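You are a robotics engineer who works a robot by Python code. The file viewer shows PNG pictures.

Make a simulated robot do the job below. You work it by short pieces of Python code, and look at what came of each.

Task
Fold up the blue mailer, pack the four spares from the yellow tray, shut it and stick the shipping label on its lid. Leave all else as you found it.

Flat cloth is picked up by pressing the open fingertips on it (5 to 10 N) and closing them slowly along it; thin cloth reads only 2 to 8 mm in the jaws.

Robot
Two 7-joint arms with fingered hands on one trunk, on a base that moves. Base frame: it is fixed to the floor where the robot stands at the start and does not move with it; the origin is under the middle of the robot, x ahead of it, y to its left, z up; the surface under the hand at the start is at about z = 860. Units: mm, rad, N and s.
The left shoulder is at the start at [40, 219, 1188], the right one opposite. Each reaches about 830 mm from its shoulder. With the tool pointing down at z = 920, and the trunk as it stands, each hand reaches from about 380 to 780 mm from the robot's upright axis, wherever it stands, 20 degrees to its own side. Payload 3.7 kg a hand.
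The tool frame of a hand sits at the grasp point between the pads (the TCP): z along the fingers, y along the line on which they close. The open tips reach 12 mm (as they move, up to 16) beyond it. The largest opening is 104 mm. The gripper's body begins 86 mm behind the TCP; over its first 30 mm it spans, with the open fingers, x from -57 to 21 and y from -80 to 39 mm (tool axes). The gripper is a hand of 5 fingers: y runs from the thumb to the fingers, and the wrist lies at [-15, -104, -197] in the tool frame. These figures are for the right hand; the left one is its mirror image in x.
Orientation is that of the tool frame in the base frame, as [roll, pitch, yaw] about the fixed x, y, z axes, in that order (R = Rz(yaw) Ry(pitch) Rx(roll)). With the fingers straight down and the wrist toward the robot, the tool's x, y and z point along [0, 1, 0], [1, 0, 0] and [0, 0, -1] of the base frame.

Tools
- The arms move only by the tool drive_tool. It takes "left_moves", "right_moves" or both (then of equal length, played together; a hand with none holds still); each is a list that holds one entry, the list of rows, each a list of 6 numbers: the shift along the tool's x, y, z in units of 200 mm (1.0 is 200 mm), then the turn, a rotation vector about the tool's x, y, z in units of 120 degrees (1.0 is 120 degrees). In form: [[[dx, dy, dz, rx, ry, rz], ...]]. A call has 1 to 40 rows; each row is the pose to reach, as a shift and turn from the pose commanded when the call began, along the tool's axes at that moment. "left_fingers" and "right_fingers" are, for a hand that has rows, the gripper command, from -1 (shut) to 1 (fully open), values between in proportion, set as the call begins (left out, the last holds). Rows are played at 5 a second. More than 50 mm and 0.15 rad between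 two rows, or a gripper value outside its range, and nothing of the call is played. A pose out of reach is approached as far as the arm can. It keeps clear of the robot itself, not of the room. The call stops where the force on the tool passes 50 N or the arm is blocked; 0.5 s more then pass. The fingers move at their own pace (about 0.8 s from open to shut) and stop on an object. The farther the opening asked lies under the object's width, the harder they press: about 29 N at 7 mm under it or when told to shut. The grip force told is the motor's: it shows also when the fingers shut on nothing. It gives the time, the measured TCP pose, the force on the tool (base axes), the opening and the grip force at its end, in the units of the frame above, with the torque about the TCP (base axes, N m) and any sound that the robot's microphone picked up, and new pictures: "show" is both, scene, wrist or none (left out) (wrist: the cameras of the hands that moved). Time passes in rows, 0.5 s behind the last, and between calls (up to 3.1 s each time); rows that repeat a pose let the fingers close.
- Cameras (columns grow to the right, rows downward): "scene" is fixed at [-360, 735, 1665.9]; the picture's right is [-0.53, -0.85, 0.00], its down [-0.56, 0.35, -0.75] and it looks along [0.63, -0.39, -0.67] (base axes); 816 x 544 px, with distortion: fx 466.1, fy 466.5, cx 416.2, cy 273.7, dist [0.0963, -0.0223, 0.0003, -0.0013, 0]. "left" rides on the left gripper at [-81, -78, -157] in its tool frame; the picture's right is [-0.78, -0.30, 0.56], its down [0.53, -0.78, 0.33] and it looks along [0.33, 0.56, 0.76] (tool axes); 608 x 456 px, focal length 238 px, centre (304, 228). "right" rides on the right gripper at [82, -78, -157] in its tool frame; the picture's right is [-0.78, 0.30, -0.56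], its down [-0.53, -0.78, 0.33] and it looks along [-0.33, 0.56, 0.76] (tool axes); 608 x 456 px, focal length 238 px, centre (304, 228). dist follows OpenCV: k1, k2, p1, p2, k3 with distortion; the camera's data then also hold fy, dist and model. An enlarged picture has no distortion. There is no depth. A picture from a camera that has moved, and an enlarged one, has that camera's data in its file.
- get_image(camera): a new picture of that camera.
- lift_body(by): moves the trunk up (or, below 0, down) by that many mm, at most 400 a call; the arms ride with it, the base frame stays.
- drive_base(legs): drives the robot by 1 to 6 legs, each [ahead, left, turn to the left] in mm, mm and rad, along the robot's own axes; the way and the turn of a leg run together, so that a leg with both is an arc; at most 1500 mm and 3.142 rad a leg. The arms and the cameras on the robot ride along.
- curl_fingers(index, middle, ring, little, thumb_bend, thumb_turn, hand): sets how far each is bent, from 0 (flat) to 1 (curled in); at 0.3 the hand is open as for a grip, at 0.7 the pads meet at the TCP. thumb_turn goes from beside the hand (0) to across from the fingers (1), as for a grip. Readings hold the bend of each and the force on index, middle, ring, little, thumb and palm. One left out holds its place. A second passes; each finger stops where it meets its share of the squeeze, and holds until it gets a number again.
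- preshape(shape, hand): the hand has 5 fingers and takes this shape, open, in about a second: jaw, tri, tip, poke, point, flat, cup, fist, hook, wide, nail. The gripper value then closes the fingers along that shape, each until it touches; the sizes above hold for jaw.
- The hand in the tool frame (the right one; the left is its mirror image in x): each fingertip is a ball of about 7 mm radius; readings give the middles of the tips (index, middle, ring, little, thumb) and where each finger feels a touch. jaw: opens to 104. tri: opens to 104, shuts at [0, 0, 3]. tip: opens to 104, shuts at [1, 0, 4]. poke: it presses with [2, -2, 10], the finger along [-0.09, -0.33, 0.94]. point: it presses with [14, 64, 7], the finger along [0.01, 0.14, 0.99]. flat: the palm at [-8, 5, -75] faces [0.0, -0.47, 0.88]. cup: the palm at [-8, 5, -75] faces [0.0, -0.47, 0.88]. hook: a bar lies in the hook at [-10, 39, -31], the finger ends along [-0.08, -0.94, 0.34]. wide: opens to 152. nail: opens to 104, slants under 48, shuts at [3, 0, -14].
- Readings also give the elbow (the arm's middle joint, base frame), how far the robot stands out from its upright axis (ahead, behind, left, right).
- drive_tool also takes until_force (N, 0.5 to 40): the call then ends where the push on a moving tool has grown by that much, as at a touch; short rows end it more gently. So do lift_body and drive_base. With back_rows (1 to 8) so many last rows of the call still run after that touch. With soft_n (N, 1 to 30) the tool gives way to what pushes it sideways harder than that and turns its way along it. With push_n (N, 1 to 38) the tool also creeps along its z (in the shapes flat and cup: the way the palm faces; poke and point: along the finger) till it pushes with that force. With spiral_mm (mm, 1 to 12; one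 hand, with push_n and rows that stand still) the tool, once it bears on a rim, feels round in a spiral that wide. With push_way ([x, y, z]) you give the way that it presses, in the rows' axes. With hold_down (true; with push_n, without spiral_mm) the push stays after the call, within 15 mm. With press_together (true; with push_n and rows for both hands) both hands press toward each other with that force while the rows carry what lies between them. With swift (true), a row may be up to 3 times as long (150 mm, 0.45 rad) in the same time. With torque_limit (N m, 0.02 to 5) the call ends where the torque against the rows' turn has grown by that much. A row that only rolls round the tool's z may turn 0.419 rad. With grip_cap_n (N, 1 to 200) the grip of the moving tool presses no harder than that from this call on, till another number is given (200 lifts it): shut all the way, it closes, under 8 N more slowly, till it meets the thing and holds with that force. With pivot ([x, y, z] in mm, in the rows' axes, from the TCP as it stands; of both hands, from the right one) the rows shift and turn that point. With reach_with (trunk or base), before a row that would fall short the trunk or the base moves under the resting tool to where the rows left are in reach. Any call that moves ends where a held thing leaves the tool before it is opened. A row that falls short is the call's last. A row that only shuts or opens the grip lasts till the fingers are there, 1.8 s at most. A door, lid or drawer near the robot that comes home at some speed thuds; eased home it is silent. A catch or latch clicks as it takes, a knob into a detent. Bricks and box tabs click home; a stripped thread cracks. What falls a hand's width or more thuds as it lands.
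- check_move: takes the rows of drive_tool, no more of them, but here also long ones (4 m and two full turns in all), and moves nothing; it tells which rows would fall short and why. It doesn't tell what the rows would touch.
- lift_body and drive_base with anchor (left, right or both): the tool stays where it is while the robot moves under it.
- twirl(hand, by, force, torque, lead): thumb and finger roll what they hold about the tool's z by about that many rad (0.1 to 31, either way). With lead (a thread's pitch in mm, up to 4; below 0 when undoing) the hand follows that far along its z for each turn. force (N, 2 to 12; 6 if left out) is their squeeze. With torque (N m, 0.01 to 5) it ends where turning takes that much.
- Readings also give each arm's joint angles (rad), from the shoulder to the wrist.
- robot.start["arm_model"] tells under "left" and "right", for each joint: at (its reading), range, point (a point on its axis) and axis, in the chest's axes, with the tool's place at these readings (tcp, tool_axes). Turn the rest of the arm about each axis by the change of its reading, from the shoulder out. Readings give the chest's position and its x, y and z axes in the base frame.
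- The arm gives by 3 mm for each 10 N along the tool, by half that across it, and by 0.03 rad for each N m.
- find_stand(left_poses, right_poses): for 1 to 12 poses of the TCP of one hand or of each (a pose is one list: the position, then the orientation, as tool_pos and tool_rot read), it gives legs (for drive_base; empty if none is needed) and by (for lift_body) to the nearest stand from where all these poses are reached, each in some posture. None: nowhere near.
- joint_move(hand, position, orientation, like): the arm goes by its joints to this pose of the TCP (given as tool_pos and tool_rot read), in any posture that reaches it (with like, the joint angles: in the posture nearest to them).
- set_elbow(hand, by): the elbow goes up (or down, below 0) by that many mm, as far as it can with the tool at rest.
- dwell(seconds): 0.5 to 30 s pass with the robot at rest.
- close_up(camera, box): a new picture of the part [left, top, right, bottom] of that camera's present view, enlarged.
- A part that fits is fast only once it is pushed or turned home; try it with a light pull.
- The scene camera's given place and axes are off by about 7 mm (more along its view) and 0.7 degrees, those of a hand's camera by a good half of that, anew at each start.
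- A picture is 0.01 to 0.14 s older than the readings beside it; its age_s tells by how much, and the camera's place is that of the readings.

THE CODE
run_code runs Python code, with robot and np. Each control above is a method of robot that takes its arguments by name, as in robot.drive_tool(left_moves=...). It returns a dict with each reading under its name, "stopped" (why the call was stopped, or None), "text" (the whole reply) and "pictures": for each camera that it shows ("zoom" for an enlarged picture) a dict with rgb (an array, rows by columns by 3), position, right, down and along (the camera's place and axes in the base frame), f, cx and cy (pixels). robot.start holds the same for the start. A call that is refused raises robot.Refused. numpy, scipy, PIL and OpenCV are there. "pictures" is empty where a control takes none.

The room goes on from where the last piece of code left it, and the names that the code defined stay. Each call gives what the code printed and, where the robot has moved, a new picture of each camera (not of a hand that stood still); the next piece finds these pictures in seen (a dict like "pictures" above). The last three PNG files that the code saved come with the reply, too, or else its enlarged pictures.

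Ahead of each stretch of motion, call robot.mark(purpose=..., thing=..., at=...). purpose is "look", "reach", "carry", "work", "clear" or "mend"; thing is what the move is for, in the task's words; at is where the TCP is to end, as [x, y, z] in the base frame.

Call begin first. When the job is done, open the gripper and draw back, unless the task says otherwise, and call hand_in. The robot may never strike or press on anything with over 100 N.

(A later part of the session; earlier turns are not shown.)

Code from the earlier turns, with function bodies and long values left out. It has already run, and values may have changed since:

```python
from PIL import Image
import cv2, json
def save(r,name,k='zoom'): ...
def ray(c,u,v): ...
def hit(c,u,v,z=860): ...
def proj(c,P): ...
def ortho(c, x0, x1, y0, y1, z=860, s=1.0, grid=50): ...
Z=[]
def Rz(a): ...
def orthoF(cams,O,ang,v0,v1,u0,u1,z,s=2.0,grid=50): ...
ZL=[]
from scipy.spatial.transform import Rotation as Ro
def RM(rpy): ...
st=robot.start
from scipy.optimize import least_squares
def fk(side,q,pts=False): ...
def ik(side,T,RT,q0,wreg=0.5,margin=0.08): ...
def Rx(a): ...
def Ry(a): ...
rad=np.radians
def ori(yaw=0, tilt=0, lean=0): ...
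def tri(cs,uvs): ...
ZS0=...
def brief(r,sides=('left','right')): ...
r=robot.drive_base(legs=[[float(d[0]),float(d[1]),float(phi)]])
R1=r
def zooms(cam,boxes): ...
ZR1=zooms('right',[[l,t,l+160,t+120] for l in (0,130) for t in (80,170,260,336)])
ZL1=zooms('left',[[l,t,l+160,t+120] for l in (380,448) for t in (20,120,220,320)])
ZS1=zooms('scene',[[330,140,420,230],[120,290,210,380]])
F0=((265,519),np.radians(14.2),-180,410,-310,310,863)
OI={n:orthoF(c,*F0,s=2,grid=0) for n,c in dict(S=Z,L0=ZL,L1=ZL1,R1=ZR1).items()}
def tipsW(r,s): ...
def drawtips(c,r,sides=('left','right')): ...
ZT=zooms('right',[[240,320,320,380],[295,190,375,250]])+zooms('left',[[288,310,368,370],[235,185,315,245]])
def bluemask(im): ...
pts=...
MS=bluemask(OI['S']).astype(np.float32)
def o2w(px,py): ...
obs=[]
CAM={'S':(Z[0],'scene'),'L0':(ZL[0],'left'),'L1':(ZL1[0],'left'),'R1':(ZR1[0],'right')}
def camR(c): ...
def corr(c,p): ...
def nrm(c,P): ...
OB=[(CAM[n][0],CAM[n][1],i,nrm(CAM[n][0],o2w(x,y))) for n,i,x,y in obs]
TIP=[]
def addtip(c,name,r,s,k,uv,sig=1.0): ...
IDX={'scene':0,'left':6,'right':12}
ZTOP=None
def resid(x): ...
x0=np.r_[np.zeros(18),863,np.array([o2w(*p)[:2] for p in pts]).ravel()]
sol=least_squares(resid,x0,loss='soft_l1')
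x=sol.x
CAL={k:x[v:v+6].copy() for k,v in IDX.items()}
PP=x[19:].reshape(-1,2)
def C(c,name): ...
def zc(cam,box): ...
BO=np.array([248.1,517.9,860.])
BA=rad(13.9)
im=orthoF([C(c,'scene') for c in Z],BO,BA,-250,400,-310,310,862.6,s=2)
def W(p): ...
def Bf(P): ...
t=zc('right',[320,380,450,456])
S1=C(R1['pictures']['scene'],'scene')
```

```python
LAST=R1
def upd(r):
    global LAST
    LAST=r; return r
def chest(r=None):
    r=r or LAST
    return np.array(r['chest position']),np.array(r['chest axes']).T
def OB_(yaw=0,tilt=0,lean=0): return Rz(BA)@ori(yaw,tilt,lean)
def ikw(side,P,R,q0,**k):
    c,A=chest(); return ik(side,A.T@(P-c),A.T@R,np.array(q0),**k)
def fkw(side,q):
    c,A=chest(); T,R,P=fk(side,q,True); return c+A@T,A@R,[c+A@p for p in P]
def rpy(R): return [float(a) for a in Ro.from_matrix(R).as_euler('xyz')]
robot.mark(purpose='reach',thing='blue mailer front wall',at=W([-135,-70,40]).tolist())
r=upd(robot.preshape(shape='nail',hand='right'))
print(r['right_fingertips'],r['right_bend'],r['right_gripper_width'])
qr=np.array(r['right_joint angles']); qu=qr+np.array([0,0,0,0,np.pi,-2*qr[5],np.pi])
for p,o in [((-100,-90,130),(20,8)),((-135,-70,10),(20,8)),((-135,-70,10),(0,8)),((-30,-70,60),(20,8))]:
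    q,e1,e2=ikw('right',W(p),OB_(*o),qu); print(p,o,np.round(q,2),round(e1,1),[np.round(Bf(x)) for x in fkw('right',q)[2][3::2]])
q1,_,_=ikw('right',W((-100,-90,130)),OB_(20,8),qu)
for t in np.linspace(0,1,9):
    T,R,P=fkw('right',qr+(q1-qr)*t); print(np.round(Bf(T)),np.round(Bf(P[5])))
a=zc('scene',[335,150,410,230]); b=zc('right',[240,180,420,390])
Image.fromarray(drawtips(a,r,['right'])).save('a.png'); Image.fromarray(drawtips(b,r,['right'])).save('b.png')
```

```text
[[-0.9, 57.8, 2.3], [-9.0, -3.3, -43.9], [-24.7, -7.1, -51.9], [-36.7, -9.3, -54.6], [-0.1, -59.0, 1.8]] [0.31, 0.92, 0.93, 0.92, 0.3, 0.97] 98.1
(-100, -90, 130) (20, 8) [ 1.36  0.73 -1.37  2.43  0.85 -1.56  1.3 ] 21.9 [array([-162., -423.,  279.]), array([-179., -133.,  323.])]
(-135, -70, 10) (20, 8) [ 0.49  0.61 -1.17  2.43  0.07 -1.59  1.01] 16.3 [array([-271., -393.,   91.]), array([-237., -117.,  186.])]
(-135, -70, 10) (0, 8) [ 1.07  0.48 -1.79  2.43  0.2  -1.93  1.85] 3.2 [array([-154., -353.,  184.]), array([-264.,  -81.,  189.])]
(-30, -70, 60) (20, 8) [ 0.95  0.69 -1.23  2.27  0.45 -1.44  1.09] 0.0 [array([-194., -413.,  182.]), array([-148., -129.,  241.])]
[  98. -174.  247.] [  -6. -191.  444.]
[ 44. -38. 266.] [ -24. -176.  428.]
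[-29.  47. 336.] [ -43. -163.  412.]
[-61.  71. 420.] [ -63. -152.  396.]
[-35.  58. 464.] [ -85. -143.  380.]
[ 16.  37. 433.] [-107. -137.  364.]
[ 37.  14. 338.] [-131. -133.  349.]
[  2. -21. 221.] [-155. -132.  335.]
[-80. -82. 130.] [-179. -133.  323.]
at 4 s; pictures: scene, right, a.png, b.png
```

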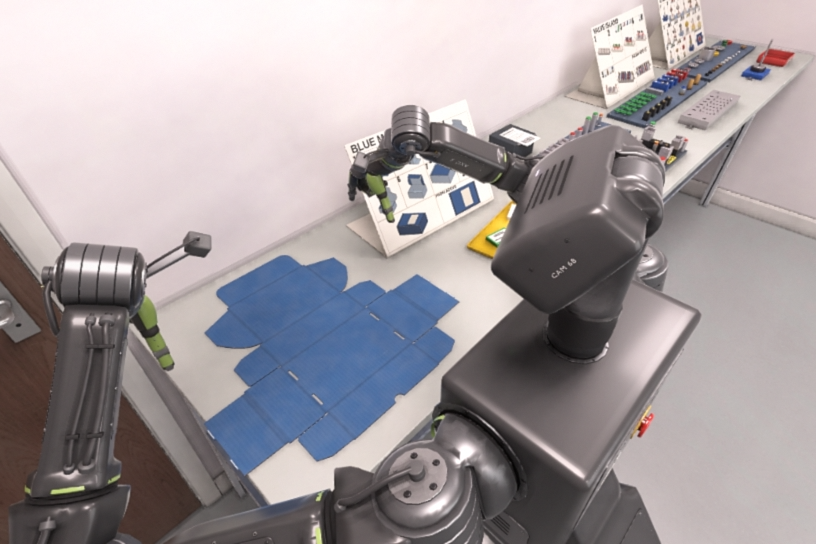

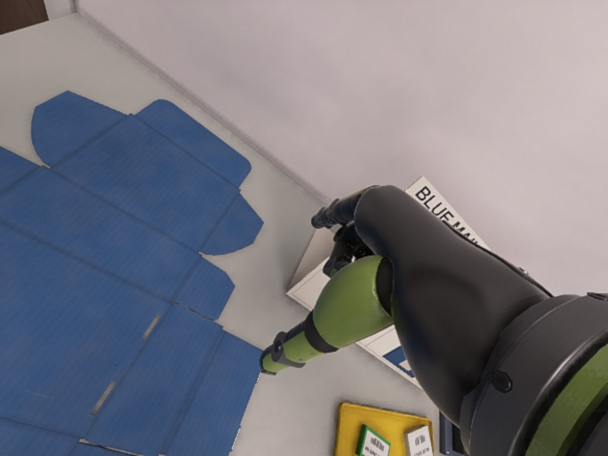

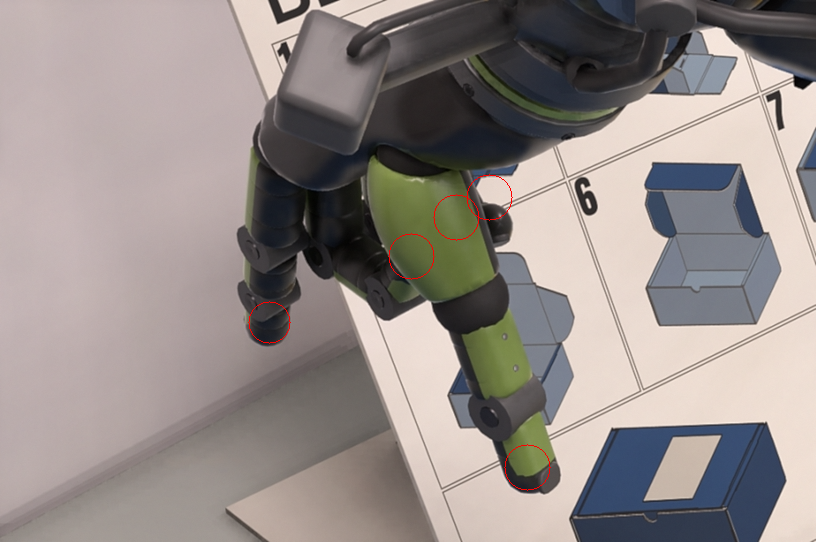

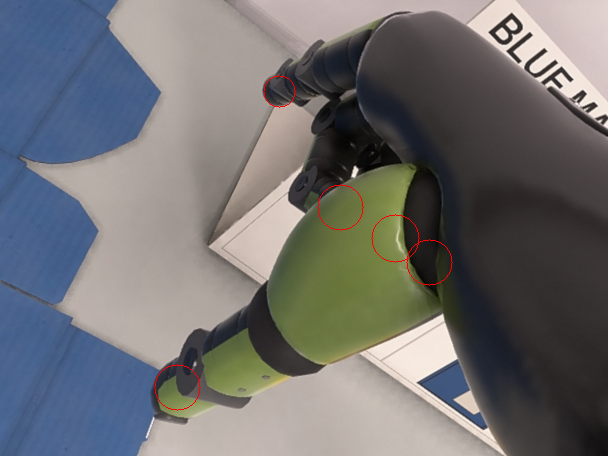

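```python
for p,o in [((-135,-30,5),(5,8)),((-135,-30,5),(15,8)),((-135,-25,5),(10,5)),((-100,-30,70),(10,8)),((-70,-30,100),(10,8))]:
    q,e1,e2=ikw('right',W(p),OB_(*o),qu,margin=0.03); print(p,o,np.round(q,2),round(e1,1),[np.round(Bf(x)) for x in fkw('right',q)[2][3::2]])
Pt=W((-70,-30,110)); Rt=OB_(10,8)
q1,_,_=ikw('right',Pt,Rt,[1.0,0.7,-1.2,2.2,0.5,-1.6,1.1]); print(np.round(q1,2))
try:
    r=upd(robot.joint_move(hand='right',position=Pt.tolist(),orientation=rpy(Rt),like=q1.tolist()))
    brief(r); print(Bf(r['right_tool_pos']),r['chest position'])
except robot.Refused as e: print('refused',e)
```

```text
(-135, -30, 5) (5, 8) [ 0.82  0.41 -1.57  2.37  0.03 -1.92  1.54] 0.0 [array([-190., -333.,  122.]), array([-264.,  -56.,  186.])]
(-135, -30, 5) (15, 8) [ 0.8   0.5  -1.54  2.41  0.05 -1.74  1.39] 0.0 [array([-200., -360.,  126.]), array([-258.,  -78.,  186.])]
(-135, -25, 5) (10, 5) [ 0.83  0.43 -1.53  2.37  0.13 -1.84  1.46] 0.0 [array([-188., -340.,  127.]), array([-252.,  -61.,  192.])]
(-100, -30, 70) (10, 8) [ 0.98  0.43 -1.39  2.41  0.3  -1.89  1.42] 0.0 [array([-159., -340.,  165.]), array([-226.,  -67.,  251.])]
(-70, -30, 100) (10, 8) [ 1.07  0.44 -1.3   2.35  0.44 -1.86  1.38] 0.0 [array([-146., -342.,  189.]), array([-196.,  -67.,  281.])]
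[ 1.06  0.42 -1.25  2.36  0.45 -1.9   1.34]
stopped: None | t 9.9
left pos [215.6, 817.8, 1138.6] rot [-3.14, 0.001, 1.833] F [0.8, 0.4, 0.7] w 103.4 ff [0.0, 0.0, 0.0, 0.1, 0.1, 0.0] q [1.295, 0.958, -0.677, 1.862, 1.129, -1.763, 0.632]
right pos [187.5, 471.8, 969.8] rot [3.003, 0.002, 1.99] F [0.6, -0.1, -0.2] w 98.1 ff [0.0, 0.0, 0.0, 0.0, 0.0, 0.0] q [1.117, 0.442, -1.314, 2.365, 0.482, -1.869, 1.408]
[-69.89993154 -30.19221043 109.8       ] [-187.5, 398.6, 1188.5]
at 10 s; pictures: scene, right
```

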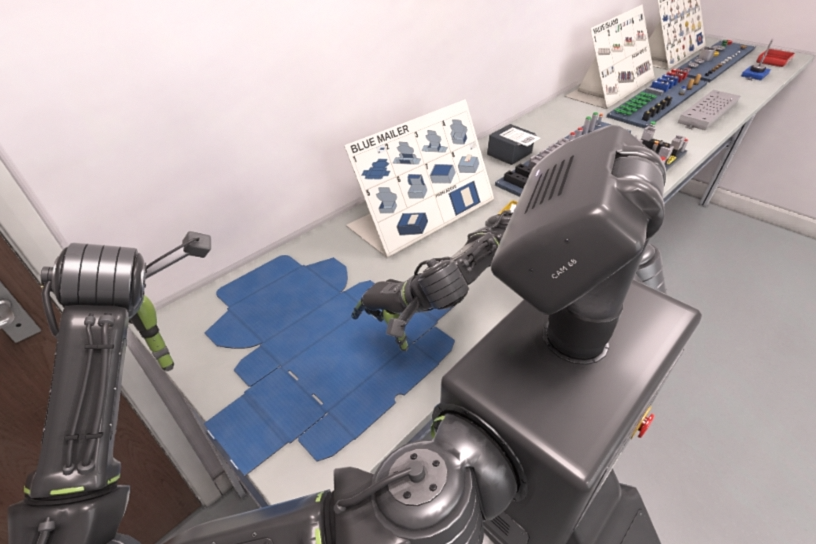

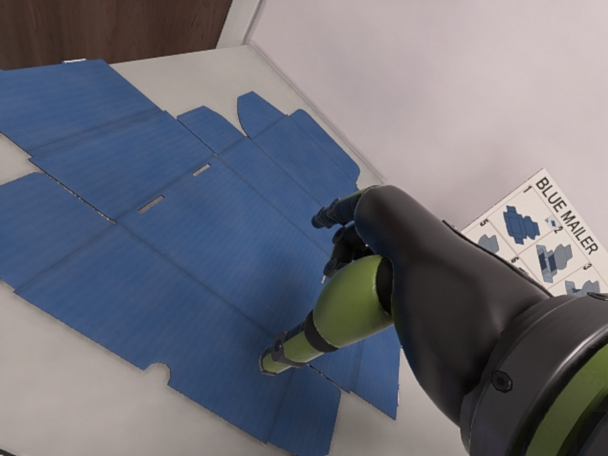

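```python
from scipy.interpolate import PchipInterpolator
from scipy.spatial.transform import Slerp
CMD={}
def meas(s,r=None):
    r=r or LAST; return np.array(r[s+'_tool_pos']),RM(r[s+'_tool_rot'])
def sync(s):
    P,R=meas(s); F=np.array(LAST[s+'_contact_force'])
    if np.linalg.norm(F)>2.5:
        f=R.T@F; P=P-R@(f*np.array([.15,.15,.3]))
    CMD[s]=(P,R)
sync('left'); CMD['right']=(Pt,Rt)
def dense(s,wps,smooth=True,start=None):
    K=[start or CMD[s]]+[(np.array(p,float),R) for p,R in wps]
    Ps=np.array([k[0] for k in K]); Rs=Ro.from_matrix(np.array([k[1] for k in K]))
    d=[max(np.linalg.norm(Ps[i+1]-Ps[i]),330*(Rs[i].inv()*Rs[i+1]).magnitude(),1e-3) for i in range(len(K)-1)]
    t=np.r_[0,np.cumsum(d)]
    f=PchipInterpolator(t,Ps) if smooth and len(K)>2 else (lambda x:np.array([np.interp(x,t,Ps[:,j]) for j in range(3)]).T)
    return t,f,Slerp(t,Rs)
def plan(s,wps,step=35,n=None,ease=True,smooth=True):
    t,f,sl=dense(s,wps,smooth)
    if n is None: n=max(1,int(np.ceil(t[-1]/step*(1.25 if ease else 1))))
    x=np.arange(1,n+1)/n
    if ease and n>3: x=0.6*x+0.4*(3*x**2-2*x**3)
    x=np.clip(x*t[-1],0,t[-1])
    return list(zip(np.atleast_2d(f(x)),sl(x).as_matrix()))
def nrows(s,wps,step=35): return len(plan(s,wps,step))
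def torows(s,poses):
    P0,R0=CMD[s]
    return [[float(v) for v in np.r_[R0.T@(p-P0)/200,Ro.from_matrix(R0.T@R).as_rotvec()/rad(120)]] for p,R in poses]
def gv(w): return float(np.clip(w/52-1,-1,1))
def state(r=None,sides=('left','right')):
    r=r or LAST
    print('stopped:',r['stopped'],'| t',r['clock'],'| chest z',r['chest position'][2],'|',[l for l in r['text'].split('\n') if ':' not in l or l.startswith(('sound','heard','note'))][:4])
    for s in sides:
        P,R=meas(s,r); T=Bf(tipsW(r,s))
        print(' ',s,'tcp',np.round(Bf(P),1),'F',np.round(np.array(r[s+'_contact_force'])@Rz(BA),1),'open',r[s+'_gripper_width'],'ff',r[s+'_finger forces'],'q',np.round(r[s+'_joint angles'],2))
        print('     idx',np.round(T[0],1),'mid',np.round(T[1],1),'thumb',np.round(T[4],1))
def check(L=None,R=None):
    k={}
    if L: k['left_moves']=[torows('left',L)]
    if R: k['right_moves']=[torows('right',R)]
    t=robot.check_move(**k)['text']; print(t); return t
def go(L=None,R=None,lw=None,rw=None,quiet=False,**k):
    if L and R:
        n=max(len(L),len(R)); L=L+[L[-1]]*(n-len(L)); R=R+[R[-1]]*(n-len(R))
    if L: k['left_moves']=[torows('left',L)]
    if R: k['right_moves']=[torows('right',R)]
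    if lw is not None: k['left_fingers']=gv(lw)
    if rw is not None: k['right_fingers']=gv(rw)
    r=upd(robot.drive_tool(**k))
    for s,X in (('left',L),('right',R)):
        if X:
            if r['stopped'] or any(a in k for a in ('push_n','soft_n')) or np.linalg.norm(meas(s)[0]-X[-1][0])>9: sync(s)
            else: CMD[s]=X[-1]
    if not quiet: state(r)
    return r
def P_(v,u,w,yaw,tilt=0,lean=0): return (W((v,u,w)),OB_(yaw,tilt,lean))
wl=[P_(35,85,70,-88),P_(35,75,22,-90)]; wr=[P_(-125,-30,60,10,8),P_(-142,-28,26,10,8)]
n=nrows('left',wl,40); Lp=plan('left',wl,n=n); Rp=plan('right',wr,n=n); print(n)
t=check(Lp,Rp)
```

```text
18
every row is in reach
left fingertips at the last pose, as now bent (base frame): [[272.0, 542.0, 879.0], [288.0, 545.0, 878.0], [305.0, 548.0, 882.0], [319.0, 554.0, 901.0], [249.0, 657.0, 880.0]]
right fingertips at the last pose, as now bent (base frame): [[170.0, 480.0, 892.0], [111.0, 444.0, 932.0], [114.0, 428.0, 939.0], [116.0, 417.0, 946.0], [63.0, 433.0, 876.0]]
at 10 s; pictures: scene
```

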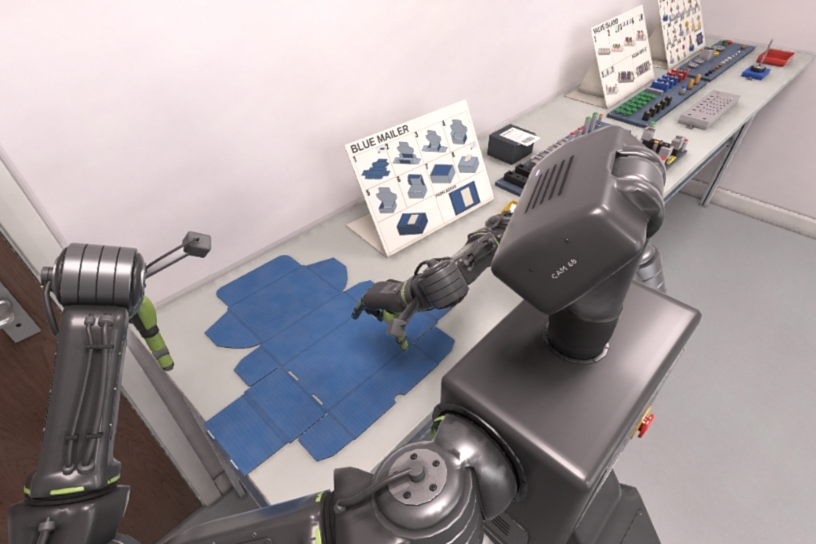

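```python
robot.mark(purpose='reach',thing='blue mailer floor and front wall',at=wr[-1][0].tolist())
r=go(Lp,Rp,lw=50,rw=42)
print(r['right_fingertips'],r['left_fingertips'])
def look(cam,P,half=60,name=None,tips=True):
    c=C(robot.get_image(camera=cam)['pictures'][cam],cam)
    uv=proj(c,P); d=(np.array(P)-c['position'])@c['along']; H,Wd=c['rgb'].shape[:2]
    hx=max(half*c['f']/d,Wd/14); hy=hx*H/Wd
    hx=min(hx,Wd/2); hy=min(hy,H/2)
    cx=np.clip(uv[0],hx,Wd-hx); cy=np.clip(uv[1],hy,H-hy)
    z=zc(cam,[cx-hx,cy-hy,cx+hx,cy+hy])
    if name: Image.fromarray(drawtips(z,LAST) if tips else z['rgb']).save(name)
    return z
a=look('right',tipsW(r,'right')[4],35,'a.png'); b=look('left',W((-140,-28,20)),80,'b.png'); c=look('scene',W((-140,-28,20)),60,'c.png')
```

```text
stopped: None | t 14.7 | chest z 1188.2 | []
  left tcp [35.2 75.1 22.6] F [-0. -1.  0.] open 48.6 ff [0.1, 0.0, 0.0, 0.0, 0.0, 0.0] q [ 0.93  0.49 -0.89  1.46  1.45 -1.38 -0.87]
     idx [29.4 42.7 19.4] mid [46.3 43.2 19.1] thumb [ 34.8 107.   19.7]
  right tcp [-142.3  -29.1   25.5] F [-0.  -0.1  0.2] open 42.0 ff [0.0, 0.1, 0.0, 0.1, 0.0, 0.1] q [ 0.92  0.42 -1.62  2.44  0.13 -1.91  1.56]
     idx [-116.9  -23.    43.4] mid [-149.7  -39.5   70.9] thumb [-172.9  -33.6   36.5]
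[[1.5, 28.3, -14.1], [-9.0, -2.7, -46.2], [-25.3, -7.8, -56.3], [-36.5, -7.9, -61.7], [0.9, -29.1, -15.2]] [[-5.9, 32.4, 3.1], [11.1, 32.0, 3.4], [27.1, 33.4, -0.6], [42.7, 32.8, -11.7], [-0.3, -31.8, 3.0]]
at 15 s; pictures: scene, right, left, a.png, b.png, c.png
```

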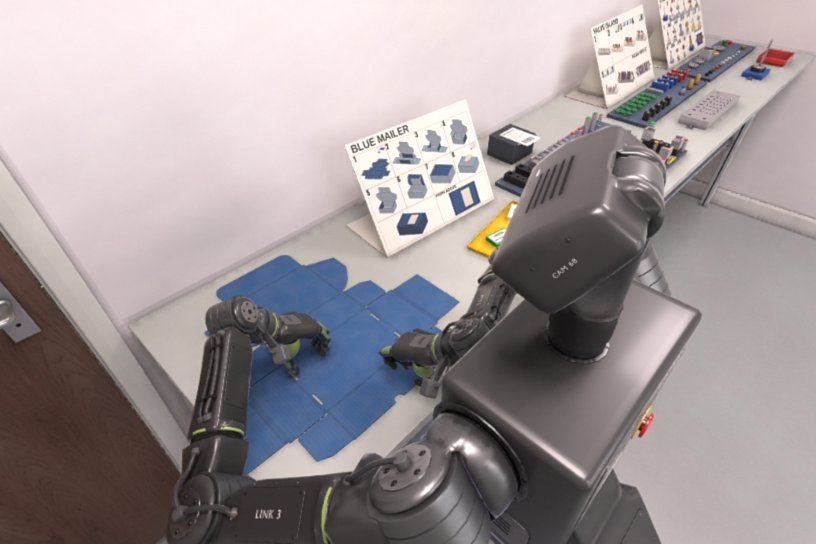

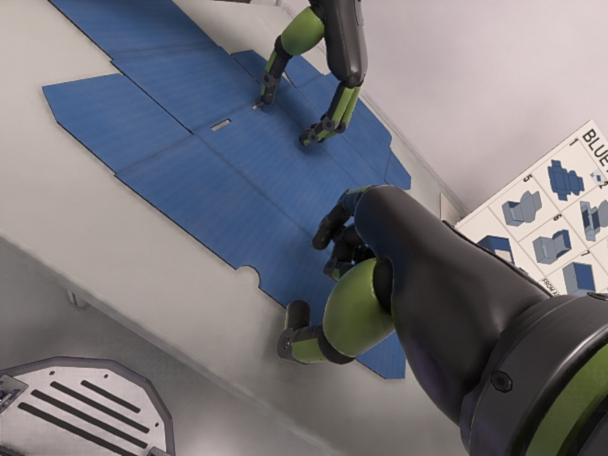

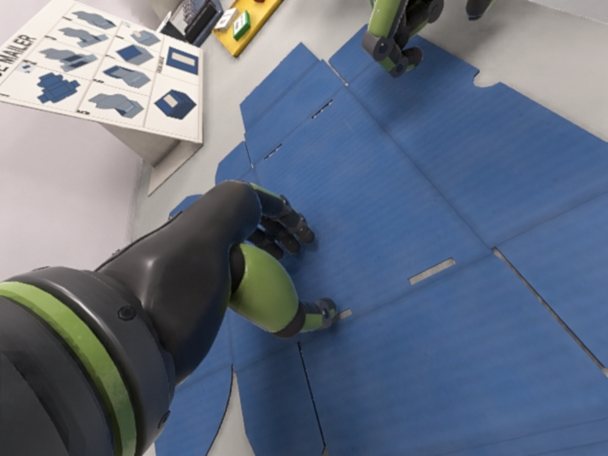

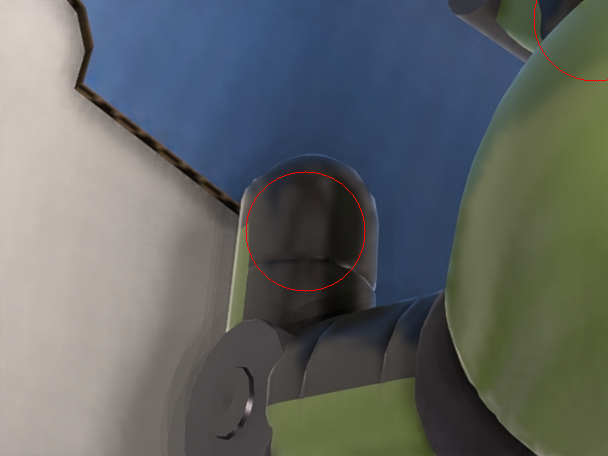

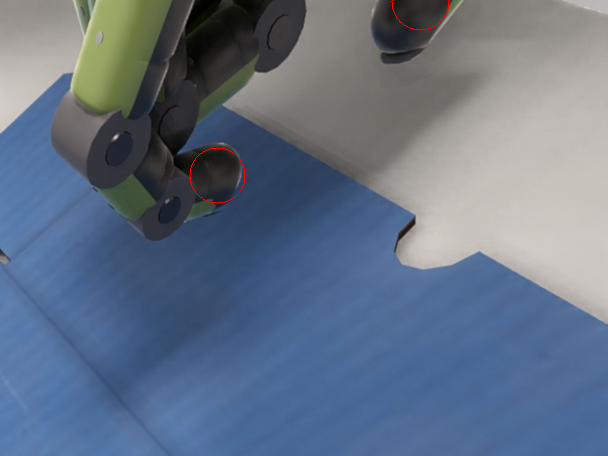

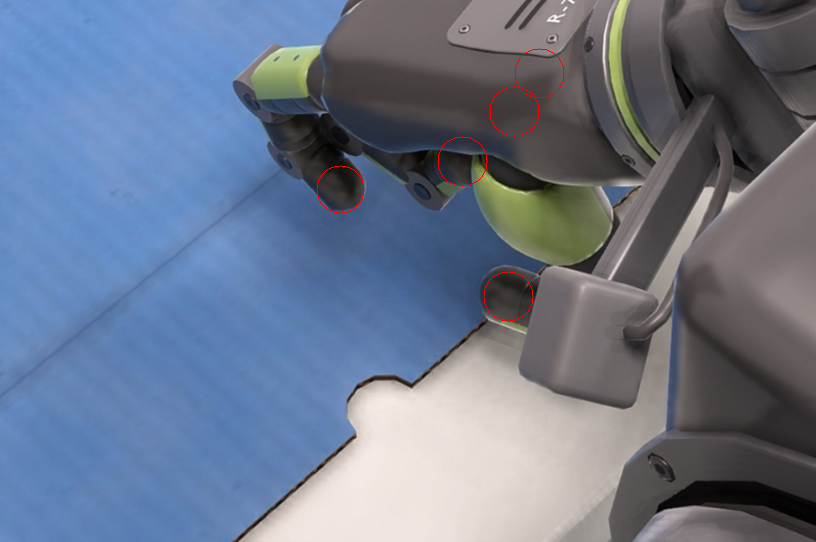

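```python
robot.mark(purpose='work',thing='hold the blue mailer floor down',at=W([35,75,12]).tolist())
p=P_(35,75,14,-90)
r=go(L=[P_(35,75,17,-90)]+[p]*5,push_n=12,hold_down=True)
print(r['text'][-600:])
robot.mark(purpose='reach',thing='blue mailer front wall edge',at=W([-139,-28,-3]).tolist())
r=go(R=plan('right',[P_(-140,-28,2,10,8)],step=10)+plan('right',[P_(-140,-28,2,10,8)],n=1)[:0]+[P_(-140,-28,w,10,8) for w in (0,-2,-4,-6,-8)],until_force=3)
a=look('right',tipsW(r,'right')[4],35,'a.png'); b=look('left',W((-160,-30,5)),60,'b.png',tips=False); c=look('scene',W((-160,-28,10)),50,'c.png',tips=False)
```

```text
stopped: None | t 16.4 | chest z 1187.6 | []
  left tcp [36.6 74.5 14.6] F [-1.2  0.4 12.8] open 50.6 ff [4.0, 0.7, 0.1, 0.0, 7.9, 0.0] q [ 0.92  0.48 -0.89  1.45  1.44 -1.37 -0.89]
     idx [30.8 42.1 11.5] mid [47.9 39.8 10.8] thumb [ 36.2 106.3  11.6]
  right tcp [-142.5  -29.3   25.6] F [-0.5  0.2  0.6] open 42.0 ff [0.0, 0.1, 0.1, 0.0, 0.0, 0.1] q [ 0.92  0.42 -1.61  2.44  0.13 -1.9   1.56]
     idx [-117.1  -23.3   43.5] mid [-149.9  -39.8   71. ] thumb [-173.1  -33.8   36.6]
ger forces: [0.0, 0.1, 0.1, 0.0, 0.0, 0.1]
right_fingertips: [[1.5, 28.3, -14.1], [-9.0, -2.7, -46.2], [-25.3, -7.8, -56.3], [-36.5, -7.9, -61.7], [0.9, -29.1, -15.2]]
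right_joint angles: [0.925, 0.421, -1.613, 2.442, 0.127, -1.904, 1.557]
right_elbow: [161.8, 148.8, 1006.5]
left joints allow a turn about the tool's z of: [2.094, -2.269]
trunk travel left (down, up): [-425.0, 46.0]
robot x, y, heading: [-191.7, 398.9, 0.262]
stands out: [560.0, 327.0, 432.0, 395.0]
chest position: [-189.8, 397.4, 1187.6]
chest axes: [[0.9654, 0.2608, -0.0007], [-0.2608, 0.9654, -0.0001], [0.0006, 0.0003, 1.0]]
stopped: stopped in row 8 (right hand): the force on the tool changed by as much as was asked; the commanded pose now lies on the row's line, as far along as the tool got | t 18.7 | chest z 1188.1 | []
  left tcp [34.9 74.5 14.6] F [-2.1  0.4 12.8] open 48.3 ff [5.3, 1.7, 0.1, 0.0, 6.2, 0.0] q [ 0.91  0.48 -0.89  1.45  1.44 -1.37 -0.89]
     idx [28.8 42.5  9.4] mid [46.2 42.8 10.8] thumb [ 34.6 106.9  10.2]
  right tcp [-140.3  -28.4   -3.6] F [0.4 0.1 0.5] open 42.0 ff [0.0, 0.0, 0.1, 0.1, 0.0, 0.0] q [ 0.89  0.44 -1.68  2.38  0.06 -1.82  1.58]
     idx [-114.9  -22.4   14.3] mid [-147.7  -38.9   41.8] thumb [-170.9  -33.     7.4]
at 19 s; pictures: scene, right, left, a.png, b.png, c.png
```

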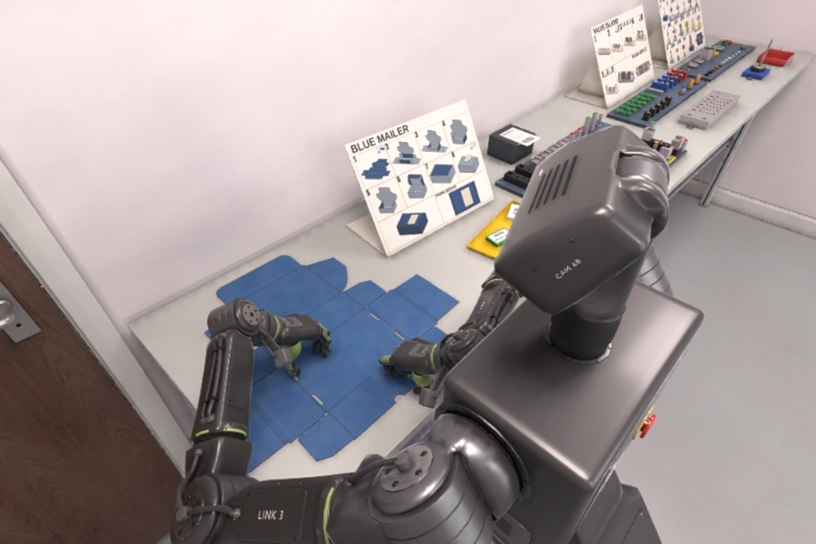

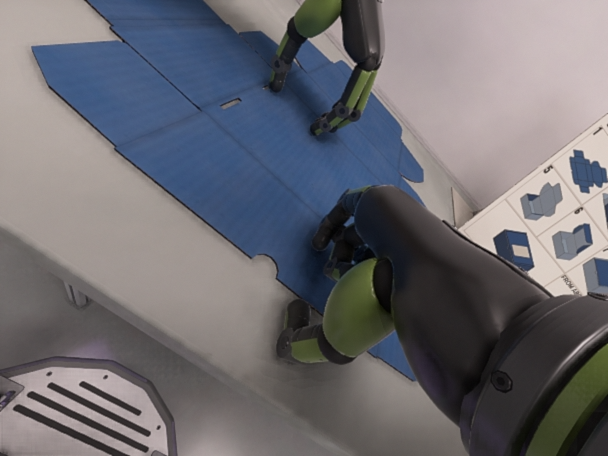

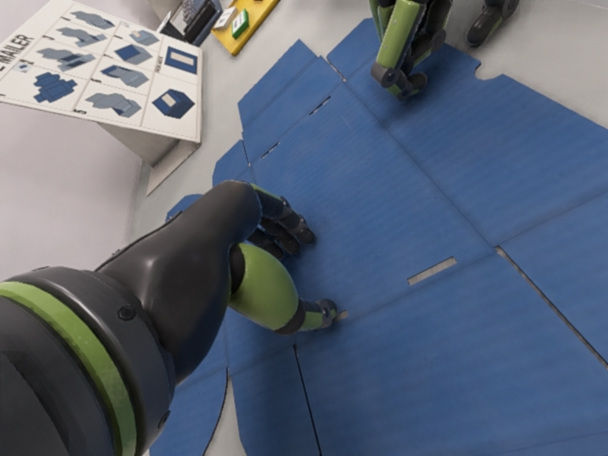

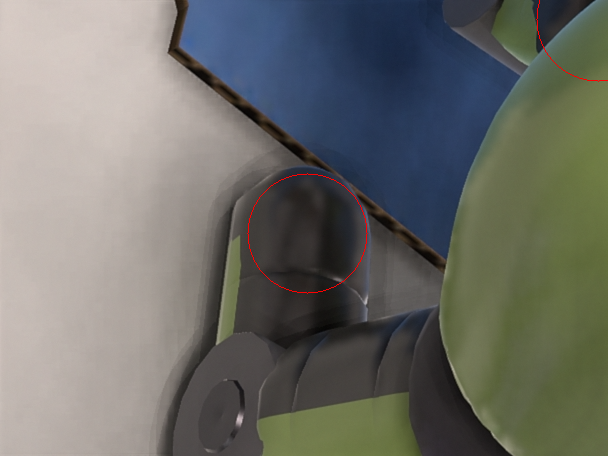

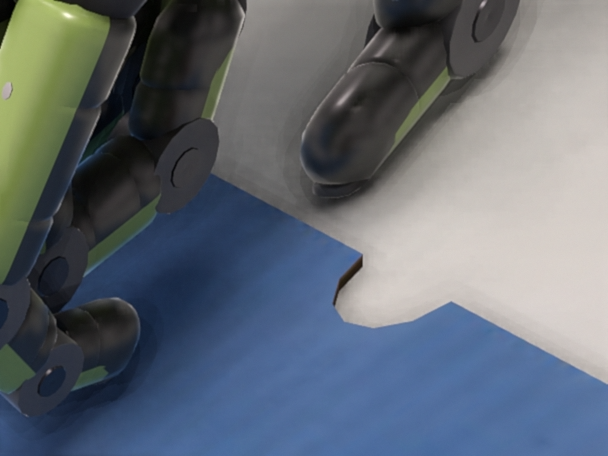

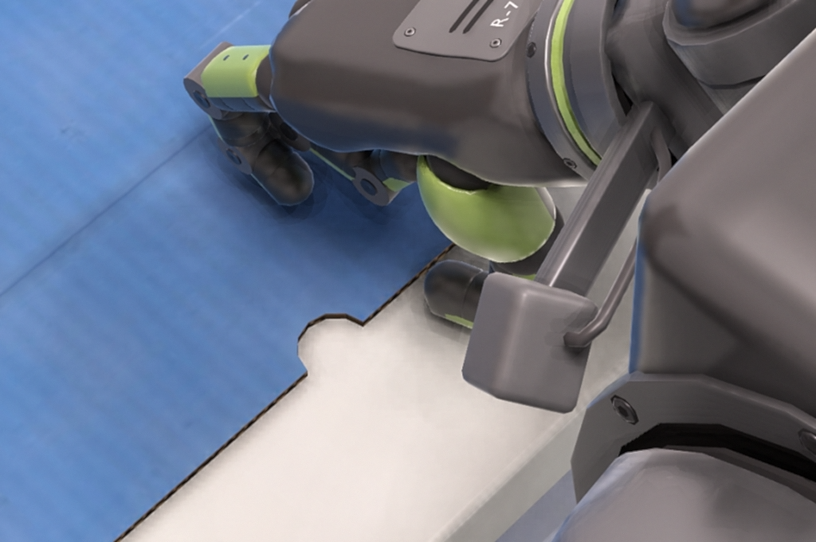

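```python
TH=2.6
def mir(poly): return [(v,-u) for v,u in poly]
earF=[(-78.8,114.5),(-79.5,184),(-83,187.3),(-139.2,187.3),(-152,162.5),(-155.3,114.5)]
earB=[(-v,u) for v,u in earF]
dust=[(159.5,106.3),(161.5,119),(166.5,131),(173.5,142),(184,153),(196,163),(208,171),(221.9,178.6),(275,178.6),(300,106.3)]
outer=[(-76.3,118),(-77.7,124),(-77.7,199.6),(77.7,199.6),(77.7,124),(76.3,118)]
strip=[(-73.5,199.6),(-73.5,205.6),(73.5,205.6),(73.5,199.6)]
inner=[(-73.3,205.6),(-70.6,284.6),(-55,284.6),(-53,288),(-28,288),(-26,284.6),(26,284.6),(28,288),(53,288),(55,284.6),(70.6,284.6),(73.3,205.6)]
notch=[(-157.3+10.3*np.sin(a),10.3*np.cos(a)) for a in np.linspace(0,np.pi,7)]
PAN={'base':(None,None,None,[(-76.3,-118),(-76.3,118),(76.3,118),(76.3,-118)]),
 'front':('base',(-76.3,0),(0,1),[(-76.3,115.8),(-157.3,115.8)]+notch+[(-157.3,-115.8),(-76.3,-115.8)]),
 'back':('base',(76.3,0),(0,-1),[(76.3,115.8),(157.5,115.8),(157.5,-115.8),(76.3,-115.8)]),
 'lid':('back',(157.5,0),(0,-1),[(157.5,107.3),(307,107.3),(307,-107.3),(157.5,-107.3)]),
 'tuck':('lid',(307,0),(0,-1),[(307,102.5),(360,102.5),(371,99.5),(379,91.5),(382,80.5),(382,-80.5),(379,-91.5),(371,-99.5),(360,-102.5),(307,-102.5)])}
for s,sg in (('L',1),('R',-1)):
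    m=(lambda p:p) if sg>0 else mir
    PAN['eF'+s]=('front',(0,114.5*sg),(sg,0),m(earF)); PAN['eB'+s]=('back',(0,114.5*sg),(sg,0),m(earB))
    PAN['dust'+s]=('lid',(0,106.3*sg),(sg,0),m(dust)); PAN['out'+s]=('base',(0,118*sg),(sg,0),m(outer))
    PAN['str'+s]=('out'+s,(0,199.6*sg),(sg,0),m(strip)); PAN['in'+s]=('str'+s,(0,205.6*sg),(sg,0),m(inner))
SLOTS=[[(sv*25.2,su*109.5),(sv*25.2,su*114),(sv*55.6,su*114),(sv*55.6,su*109.5)] for sv in (1,-1) for su in (1,-1)]
ST={k:0. for k in PAN if k!='base'}; ST.update(x=BO[0],y=BO[1],a=np.degrees(BA),z=860.)
def panT(S):
    T={'base':(Rz(rad(S['a'])),np.array([S['x'],S['y'],S['z']+TH/2]))}
    for k,(par,p,ax,_) in PAN.items():
        if par is None: continue
        Rp,tp=T[par]; Rk=Ro.from_rotvec(np.r_[ax,0]*rad(S[k])).as_matrix(); p=np.r_[p,0]
        T[k]=(Rp@Rk,Rp@(p-Rk@p)+tp)
    return T
def pw(S,k,v,u,h=0,T=None):
    R,t=(T or panT(S))[k]; return R@np.array([v,u,h],float)+t
def overlay(c,S,only=None,tips=True,scale=1):
    im=drawtips(c,LAST) if tips else c['rgb'].copy(); T=panT(S)
    if scale!=1: im=cv2.resize(im,None,fx=scale,fy=scale,interpolation=cv2.INTER_CUBIC)
    for k,(_,_,_,poly) in PAN.items():
        if only and k not in only: continue
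        R,t=T[k]; h=TH/2*np.sign((c['position']-t-R@np.r_[np.mean(poly,0),0])@R[:,2])
        for pl in [poly]+(SLOTS if k=='base' else []):
            Q=np.c_[np.array(pl),np.full(len(pl),h)]@R.T+t; Q=np.vstack([Q,Q[:1]])
            Q=np.vstack([np.linspace(Q[i],Q[i+1],6) for i in range(len(Q)-1)])
            ok=((Q-c['position'])@c['along'])>15; uv=(proj(c,Q)+.5)*scale-.5
            for i in range(len(Q)-1):
                if ok[i] and ok[i+1] and abs(uv[i:i+2]).max()<5000:
                    cv2.line(im,tuple(np.round(uv[i]*16).astype(int)),tuple(np.round(uv[i+1]*16).astype(int)),(255,230,0),1,cv2.LINE_AA,4)
    return im
def fitpts(S,free,obs,verbose=True):
    # obs: (cam, panel, v, u, h, px, py)
    def f(x):
        s=dict(S); s.update(zip(free,x)); T=panT(s); o=[]
        for c,k,v,u,h,px,py in obs:
            Q=pw(s,k,v,u,h,T); o+=list((proj(c,Q)-[px,py])*((Q-c['position'])@c['along'])/c['f'])
        return np.r_[o,0.01*(x-[S[k] for k in free])]
    sol=least_squares(f,[S[k] for k in free]); s=dict(S); s.update(zip(free,map(float,sol.x)))
    if verbose: print({k:round(s[k],1) for k in free},'res',np.round(sol.fun[:2*len(obs)],1))
    return s
def fitflat(S,cams,panels,rng=8):
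    # fit x,y,a from blue/table borders of panels that lie flat
    S=dict(S)
    for it in range(3):
        T=panT(S); A=[];B=[]
        for c in cams:
            f=c['rgb'].astype(np.float32); bl=(f[...,2]-f[...,0])/(f[...,2]+f[...,0]+1); br=f.mean(-1); H,Wd=bl.shape
            for k in panels:
                poly=np.array(PAN[k][3]); R,t=T[k]; cen=poly.mean(0)
                for i in range(len(poly)):
                    a,b=poly[i],poly[(i+1)%len(poly)]; Ln=np.linalg.norm(b-a)
                    if Ln<12: continue
                    n=np.array([b[1]-a[1],a[0]-b[0]])/Ln
                    if n@((a+b)/2-cen)<0: n=-n
                    for s_ in np.arange(4,Ln-3,5):
                        p=a+(b-a)*s_/Ln; ds=np.arange(-rng,rng+.01,.2)
                        Q=np.c_[p+np.outer(ds,n),np.full(len(ds),TH/2)]@R.T+t
                        if ((Q-c['position'])@c['along']).min()<20: continue
                        uv=proj(c,Q).astype(np.float32)
                        if uv.min()<1 or uv[:,0].max()>Wd-2 or uv[:,1].max()>H-2: continue
                        x=cv2.remap(bl,uv[None,:,0],uv[None,:,1],cv2.INTER_LINEAR)[0]; y=cv2.remap(br,uv[None,:,0],uv[None,:,1],cv2.INTER_LINEAR)[0]
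                        if x[:4].min()<.18 or abs(x[-4:]).max()>.09 or y[-4:].min()<110: continue
                        j=np.argmax(x<(x[:4].mean()+x[-4:].mean())/2)
                        nw=R@np.r_[n,0]; q=Q[len(ds)//2]-[S['x'],S['y'],0]
                        A.append([nw[0],nw[1],(q[0]*nw[1]-q[1]*nw[0])*np.pi/180]); B.append(ds[j]-.1)
        A=np.array(A);B=np.array(B); x=least_squares(lambda x:A@x-B,[0,0,0],loss='soft_l1',f_scale=.5).x
        S['x']+=x[0];S['y']+=x[1];S['a']+=x[2]; rng=max(4,rng-2)
    print('flat fit',len(B),'pts, median res',np.round(np.median(abs(A@x-B)),2),{k:round(S[k],2) for k in 'xya'})
    return S
def pics(): return {k:C(robot.get_image(camera=k)['pictures'][k],k) for k in ('scene','left','right')}
def setframe(S):
    global BO,BA
    BO=np.array([S['x'],S['y'],860.]); BA=rad(S['a'])
pc=pics(); zs=zc('scene',[195,240,470,480])
ALL=[k for k in PAN if k!='base']
for cams in ([zs],[pc['left']],[pc['right']]): s_=fitflat(ST,cams,ALL,12)
ST=fitflat(ST,[zs,pc['left'],pc['right']],ALL,12)
Image.fromarray(overlay(zs,ST)).save('a.png'); Image.fromarray(overlay(pc['right'],ST,scale=1.5)).save('b.png'); Image.fromarray(overlay(pc['left'],ST,scale=1.5)).save('c.png')
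```

```text
flat fit 240 pts, median res 0.29 {'x': np.float64(248.12), 'y': np.float64(518.48), 'a': np.float64(13.9)}
flat fit 138 pts, median res 0.7 {'x': np.float64(246.73), 'y': np.float64(518.66), 'a': np.float64(13.7)}
flat fit 159 pts, median res 1.5 {'x': np.float64(245.32), 'y': np.float64(517.61), 'a': np.float64(14.18)}
flat fit 514 pts, median res 0.74 {'x': np.float64(247.48), 'y': np.float64(518.36), 'a': np.float64(13.9)}
at 19 s; pictures: a.png, b.png, c.png
```

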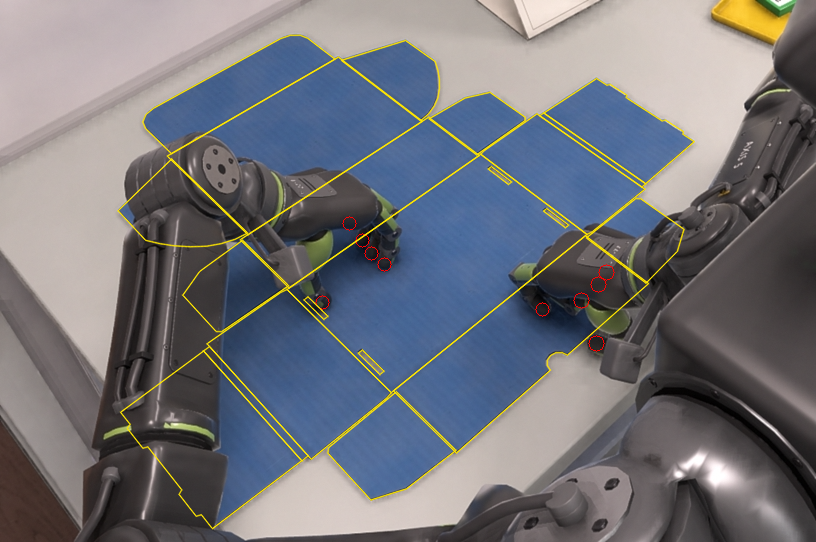

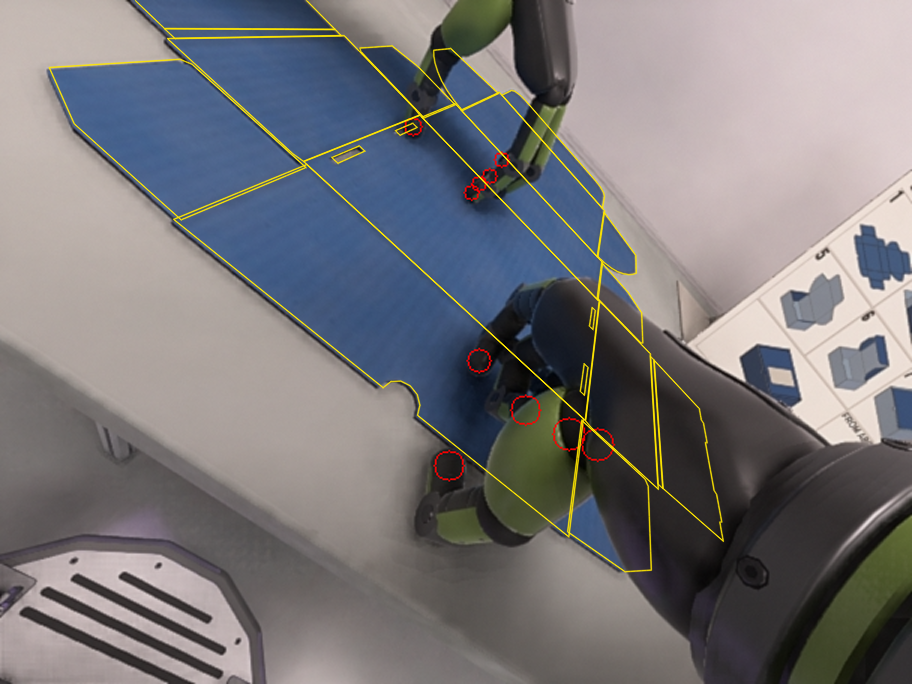

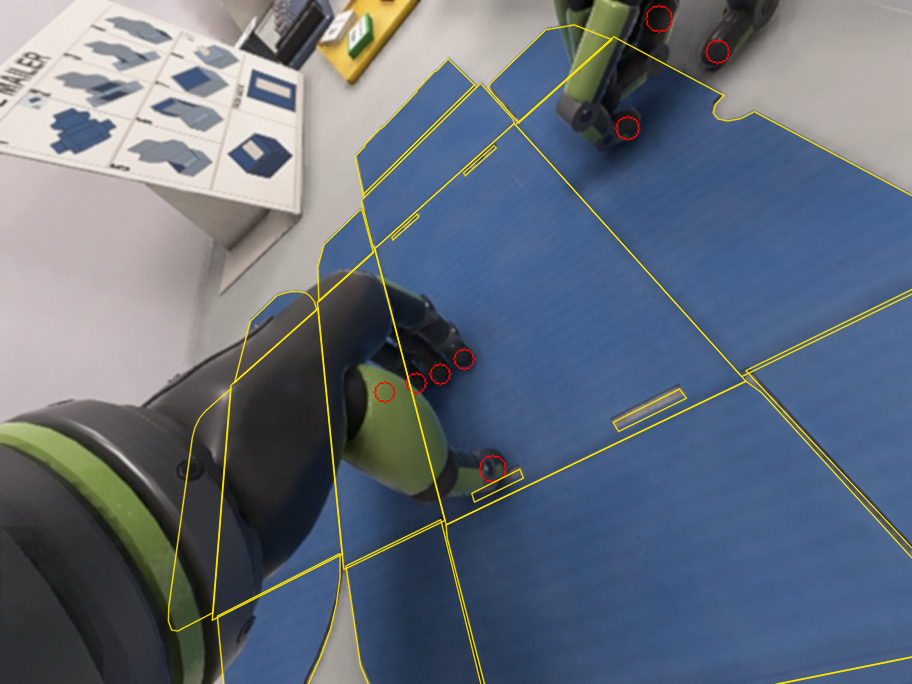

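```python
def way(s,d): return [float(x) for x in CMD[s][1].T@(Rz(BA)@np.array(d,float))]
def shift(s,d): return (CMD[s][0]+Rz(BA)@np.array(d,float),CMD[s][1])
robot.mark(purpose='work',thing='fold up the front wall of the blue mailer',at=W([-130,-28,-5]).tolist())
r=go(R=[shift('right',(d,0,-0.5)) for d in (0,0,2,4,6,8,9.5,10.5,10.5)],push_n=3,push_way=way('right',(0,0,-1)))
a=look('right',tipsW(r,'right')[4],35,'a.png',tips=False); b=look('left',W((-160,-30,5)),40,'b.png',tips=False); c=look('scene',W((-160,-28,10)),50,'c.png',tips=False)
```

```text
stopped: None | t 21.0 | chest z 1188.7 | []
  left tcp [35.  74.9 14.3] F [-2. -0. 12.] open 50.1 ff [2.9, 0.1, 0.0, 0.0, 9.8, 0.1] q [ 0.92  0.48 -0.89  1.44  1.44 -1.37 -0.9 ]
     idx [29.3 42.8  9.9] mid [46.2 43.2 11.2] thumb [ 34.6 107.6  11.2]
  right tcp [-132.7  -28.7   -2.7] F [-4.3  0.   3.5] open 42.0 ff [0.0, 0.1, 0.1, 0.1, 7.1, 0.0] q [ 0.9   0.45 -1.66  2.36  0.08 -1.79  1.57]
     idx [-107.2  -22.6   15.1] mid [-139.9  -39.1   42.7] thumb [-164.5  -32.1    7.9]
at 21 s; pictures: scene, right, a.png, b.png, c.png
```

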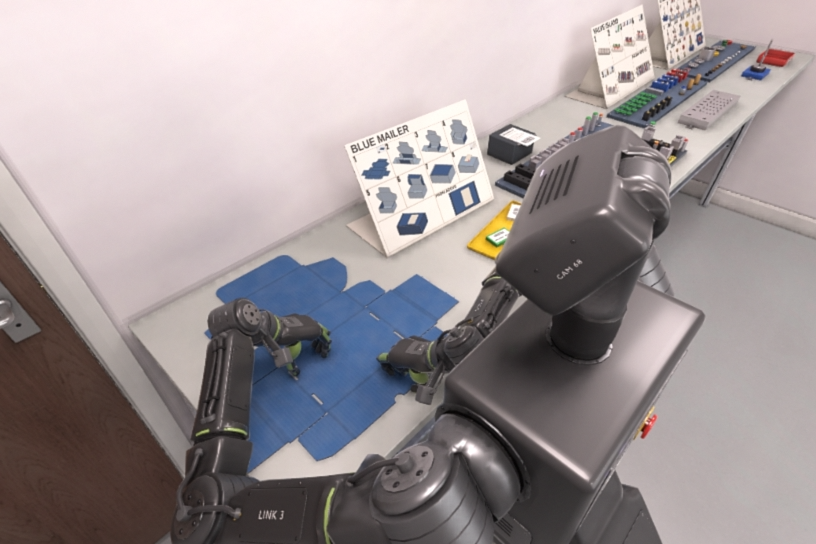

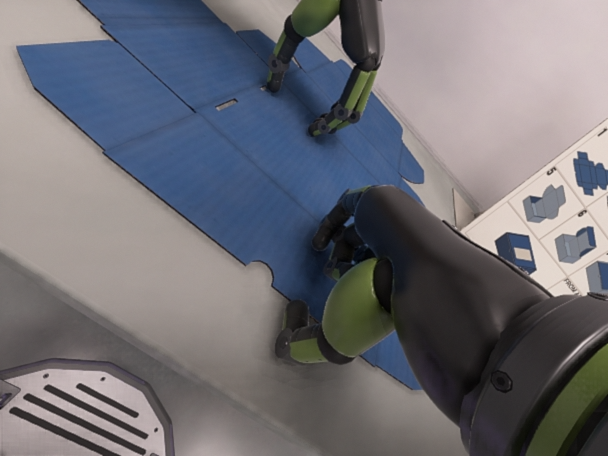

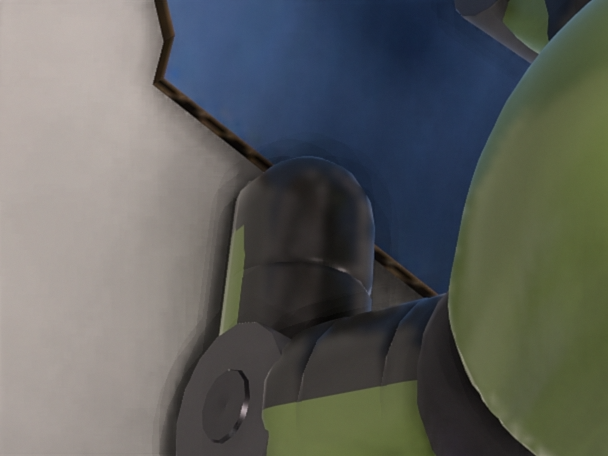

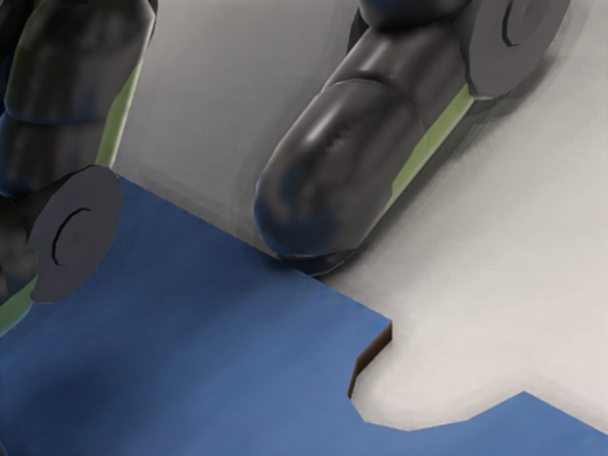

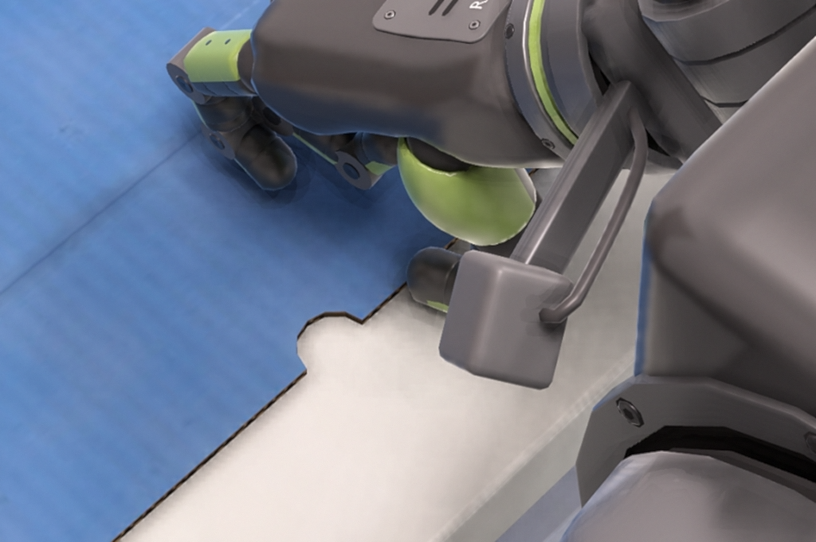

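```python
print(np.round(Bf(CMD['right'][0]),1))
r=go(R=[shift('right',d) for d in [(2,0,0.3),(4,0,0.5),(5,0,1),(5,0,3),(5.3,0,6),(5.8,0,10),(6.3,0,13),(6.3,0,13)]])
a=look('right',tipsW(r,'right')[4],35,'a.png',tips=False); b=look('left',W((-160,-30,5)),50,'b.png',tips=False); c=look('scene',W((-140,20,10)),90,'c.png',tips=False)
```

```text
[-131.9  -28.7   -3.8]
stopped: None | t 22.8 | chest z 1187.7 | []
  left tcp [38.  74.3 15.3] F [ 2.1  0.  12.1] open 50.7 ff [4.0, 0.0, 0.0, 0.0, 7.9, 0.0] q [ 0.92  0.48 -0.89  1.44  1.44 -1.36 -0.9 ]
     idx [32.4 42.1 11. ] mid [49.2 42.6 12.4] thumb [ 37.5 106.9  12.1]
  right tcp [-123.2  -29.8    9.4] F [1.2 0.1 0.9] open 41.6 ff [0.0, 0.0, 0.0, 0.0, 0.1, 0.1] q [ 0.92  0.45 -1.62  2.37  0.12 -1.8   1.55]
     idx [-97.7 -23.8  27.3] mid [-130.5  -40.2   54.8] thumb [-153.2  -34.3   19.9]
at 23 s; pictures: scene, right, a.png, b.png, c.png
```

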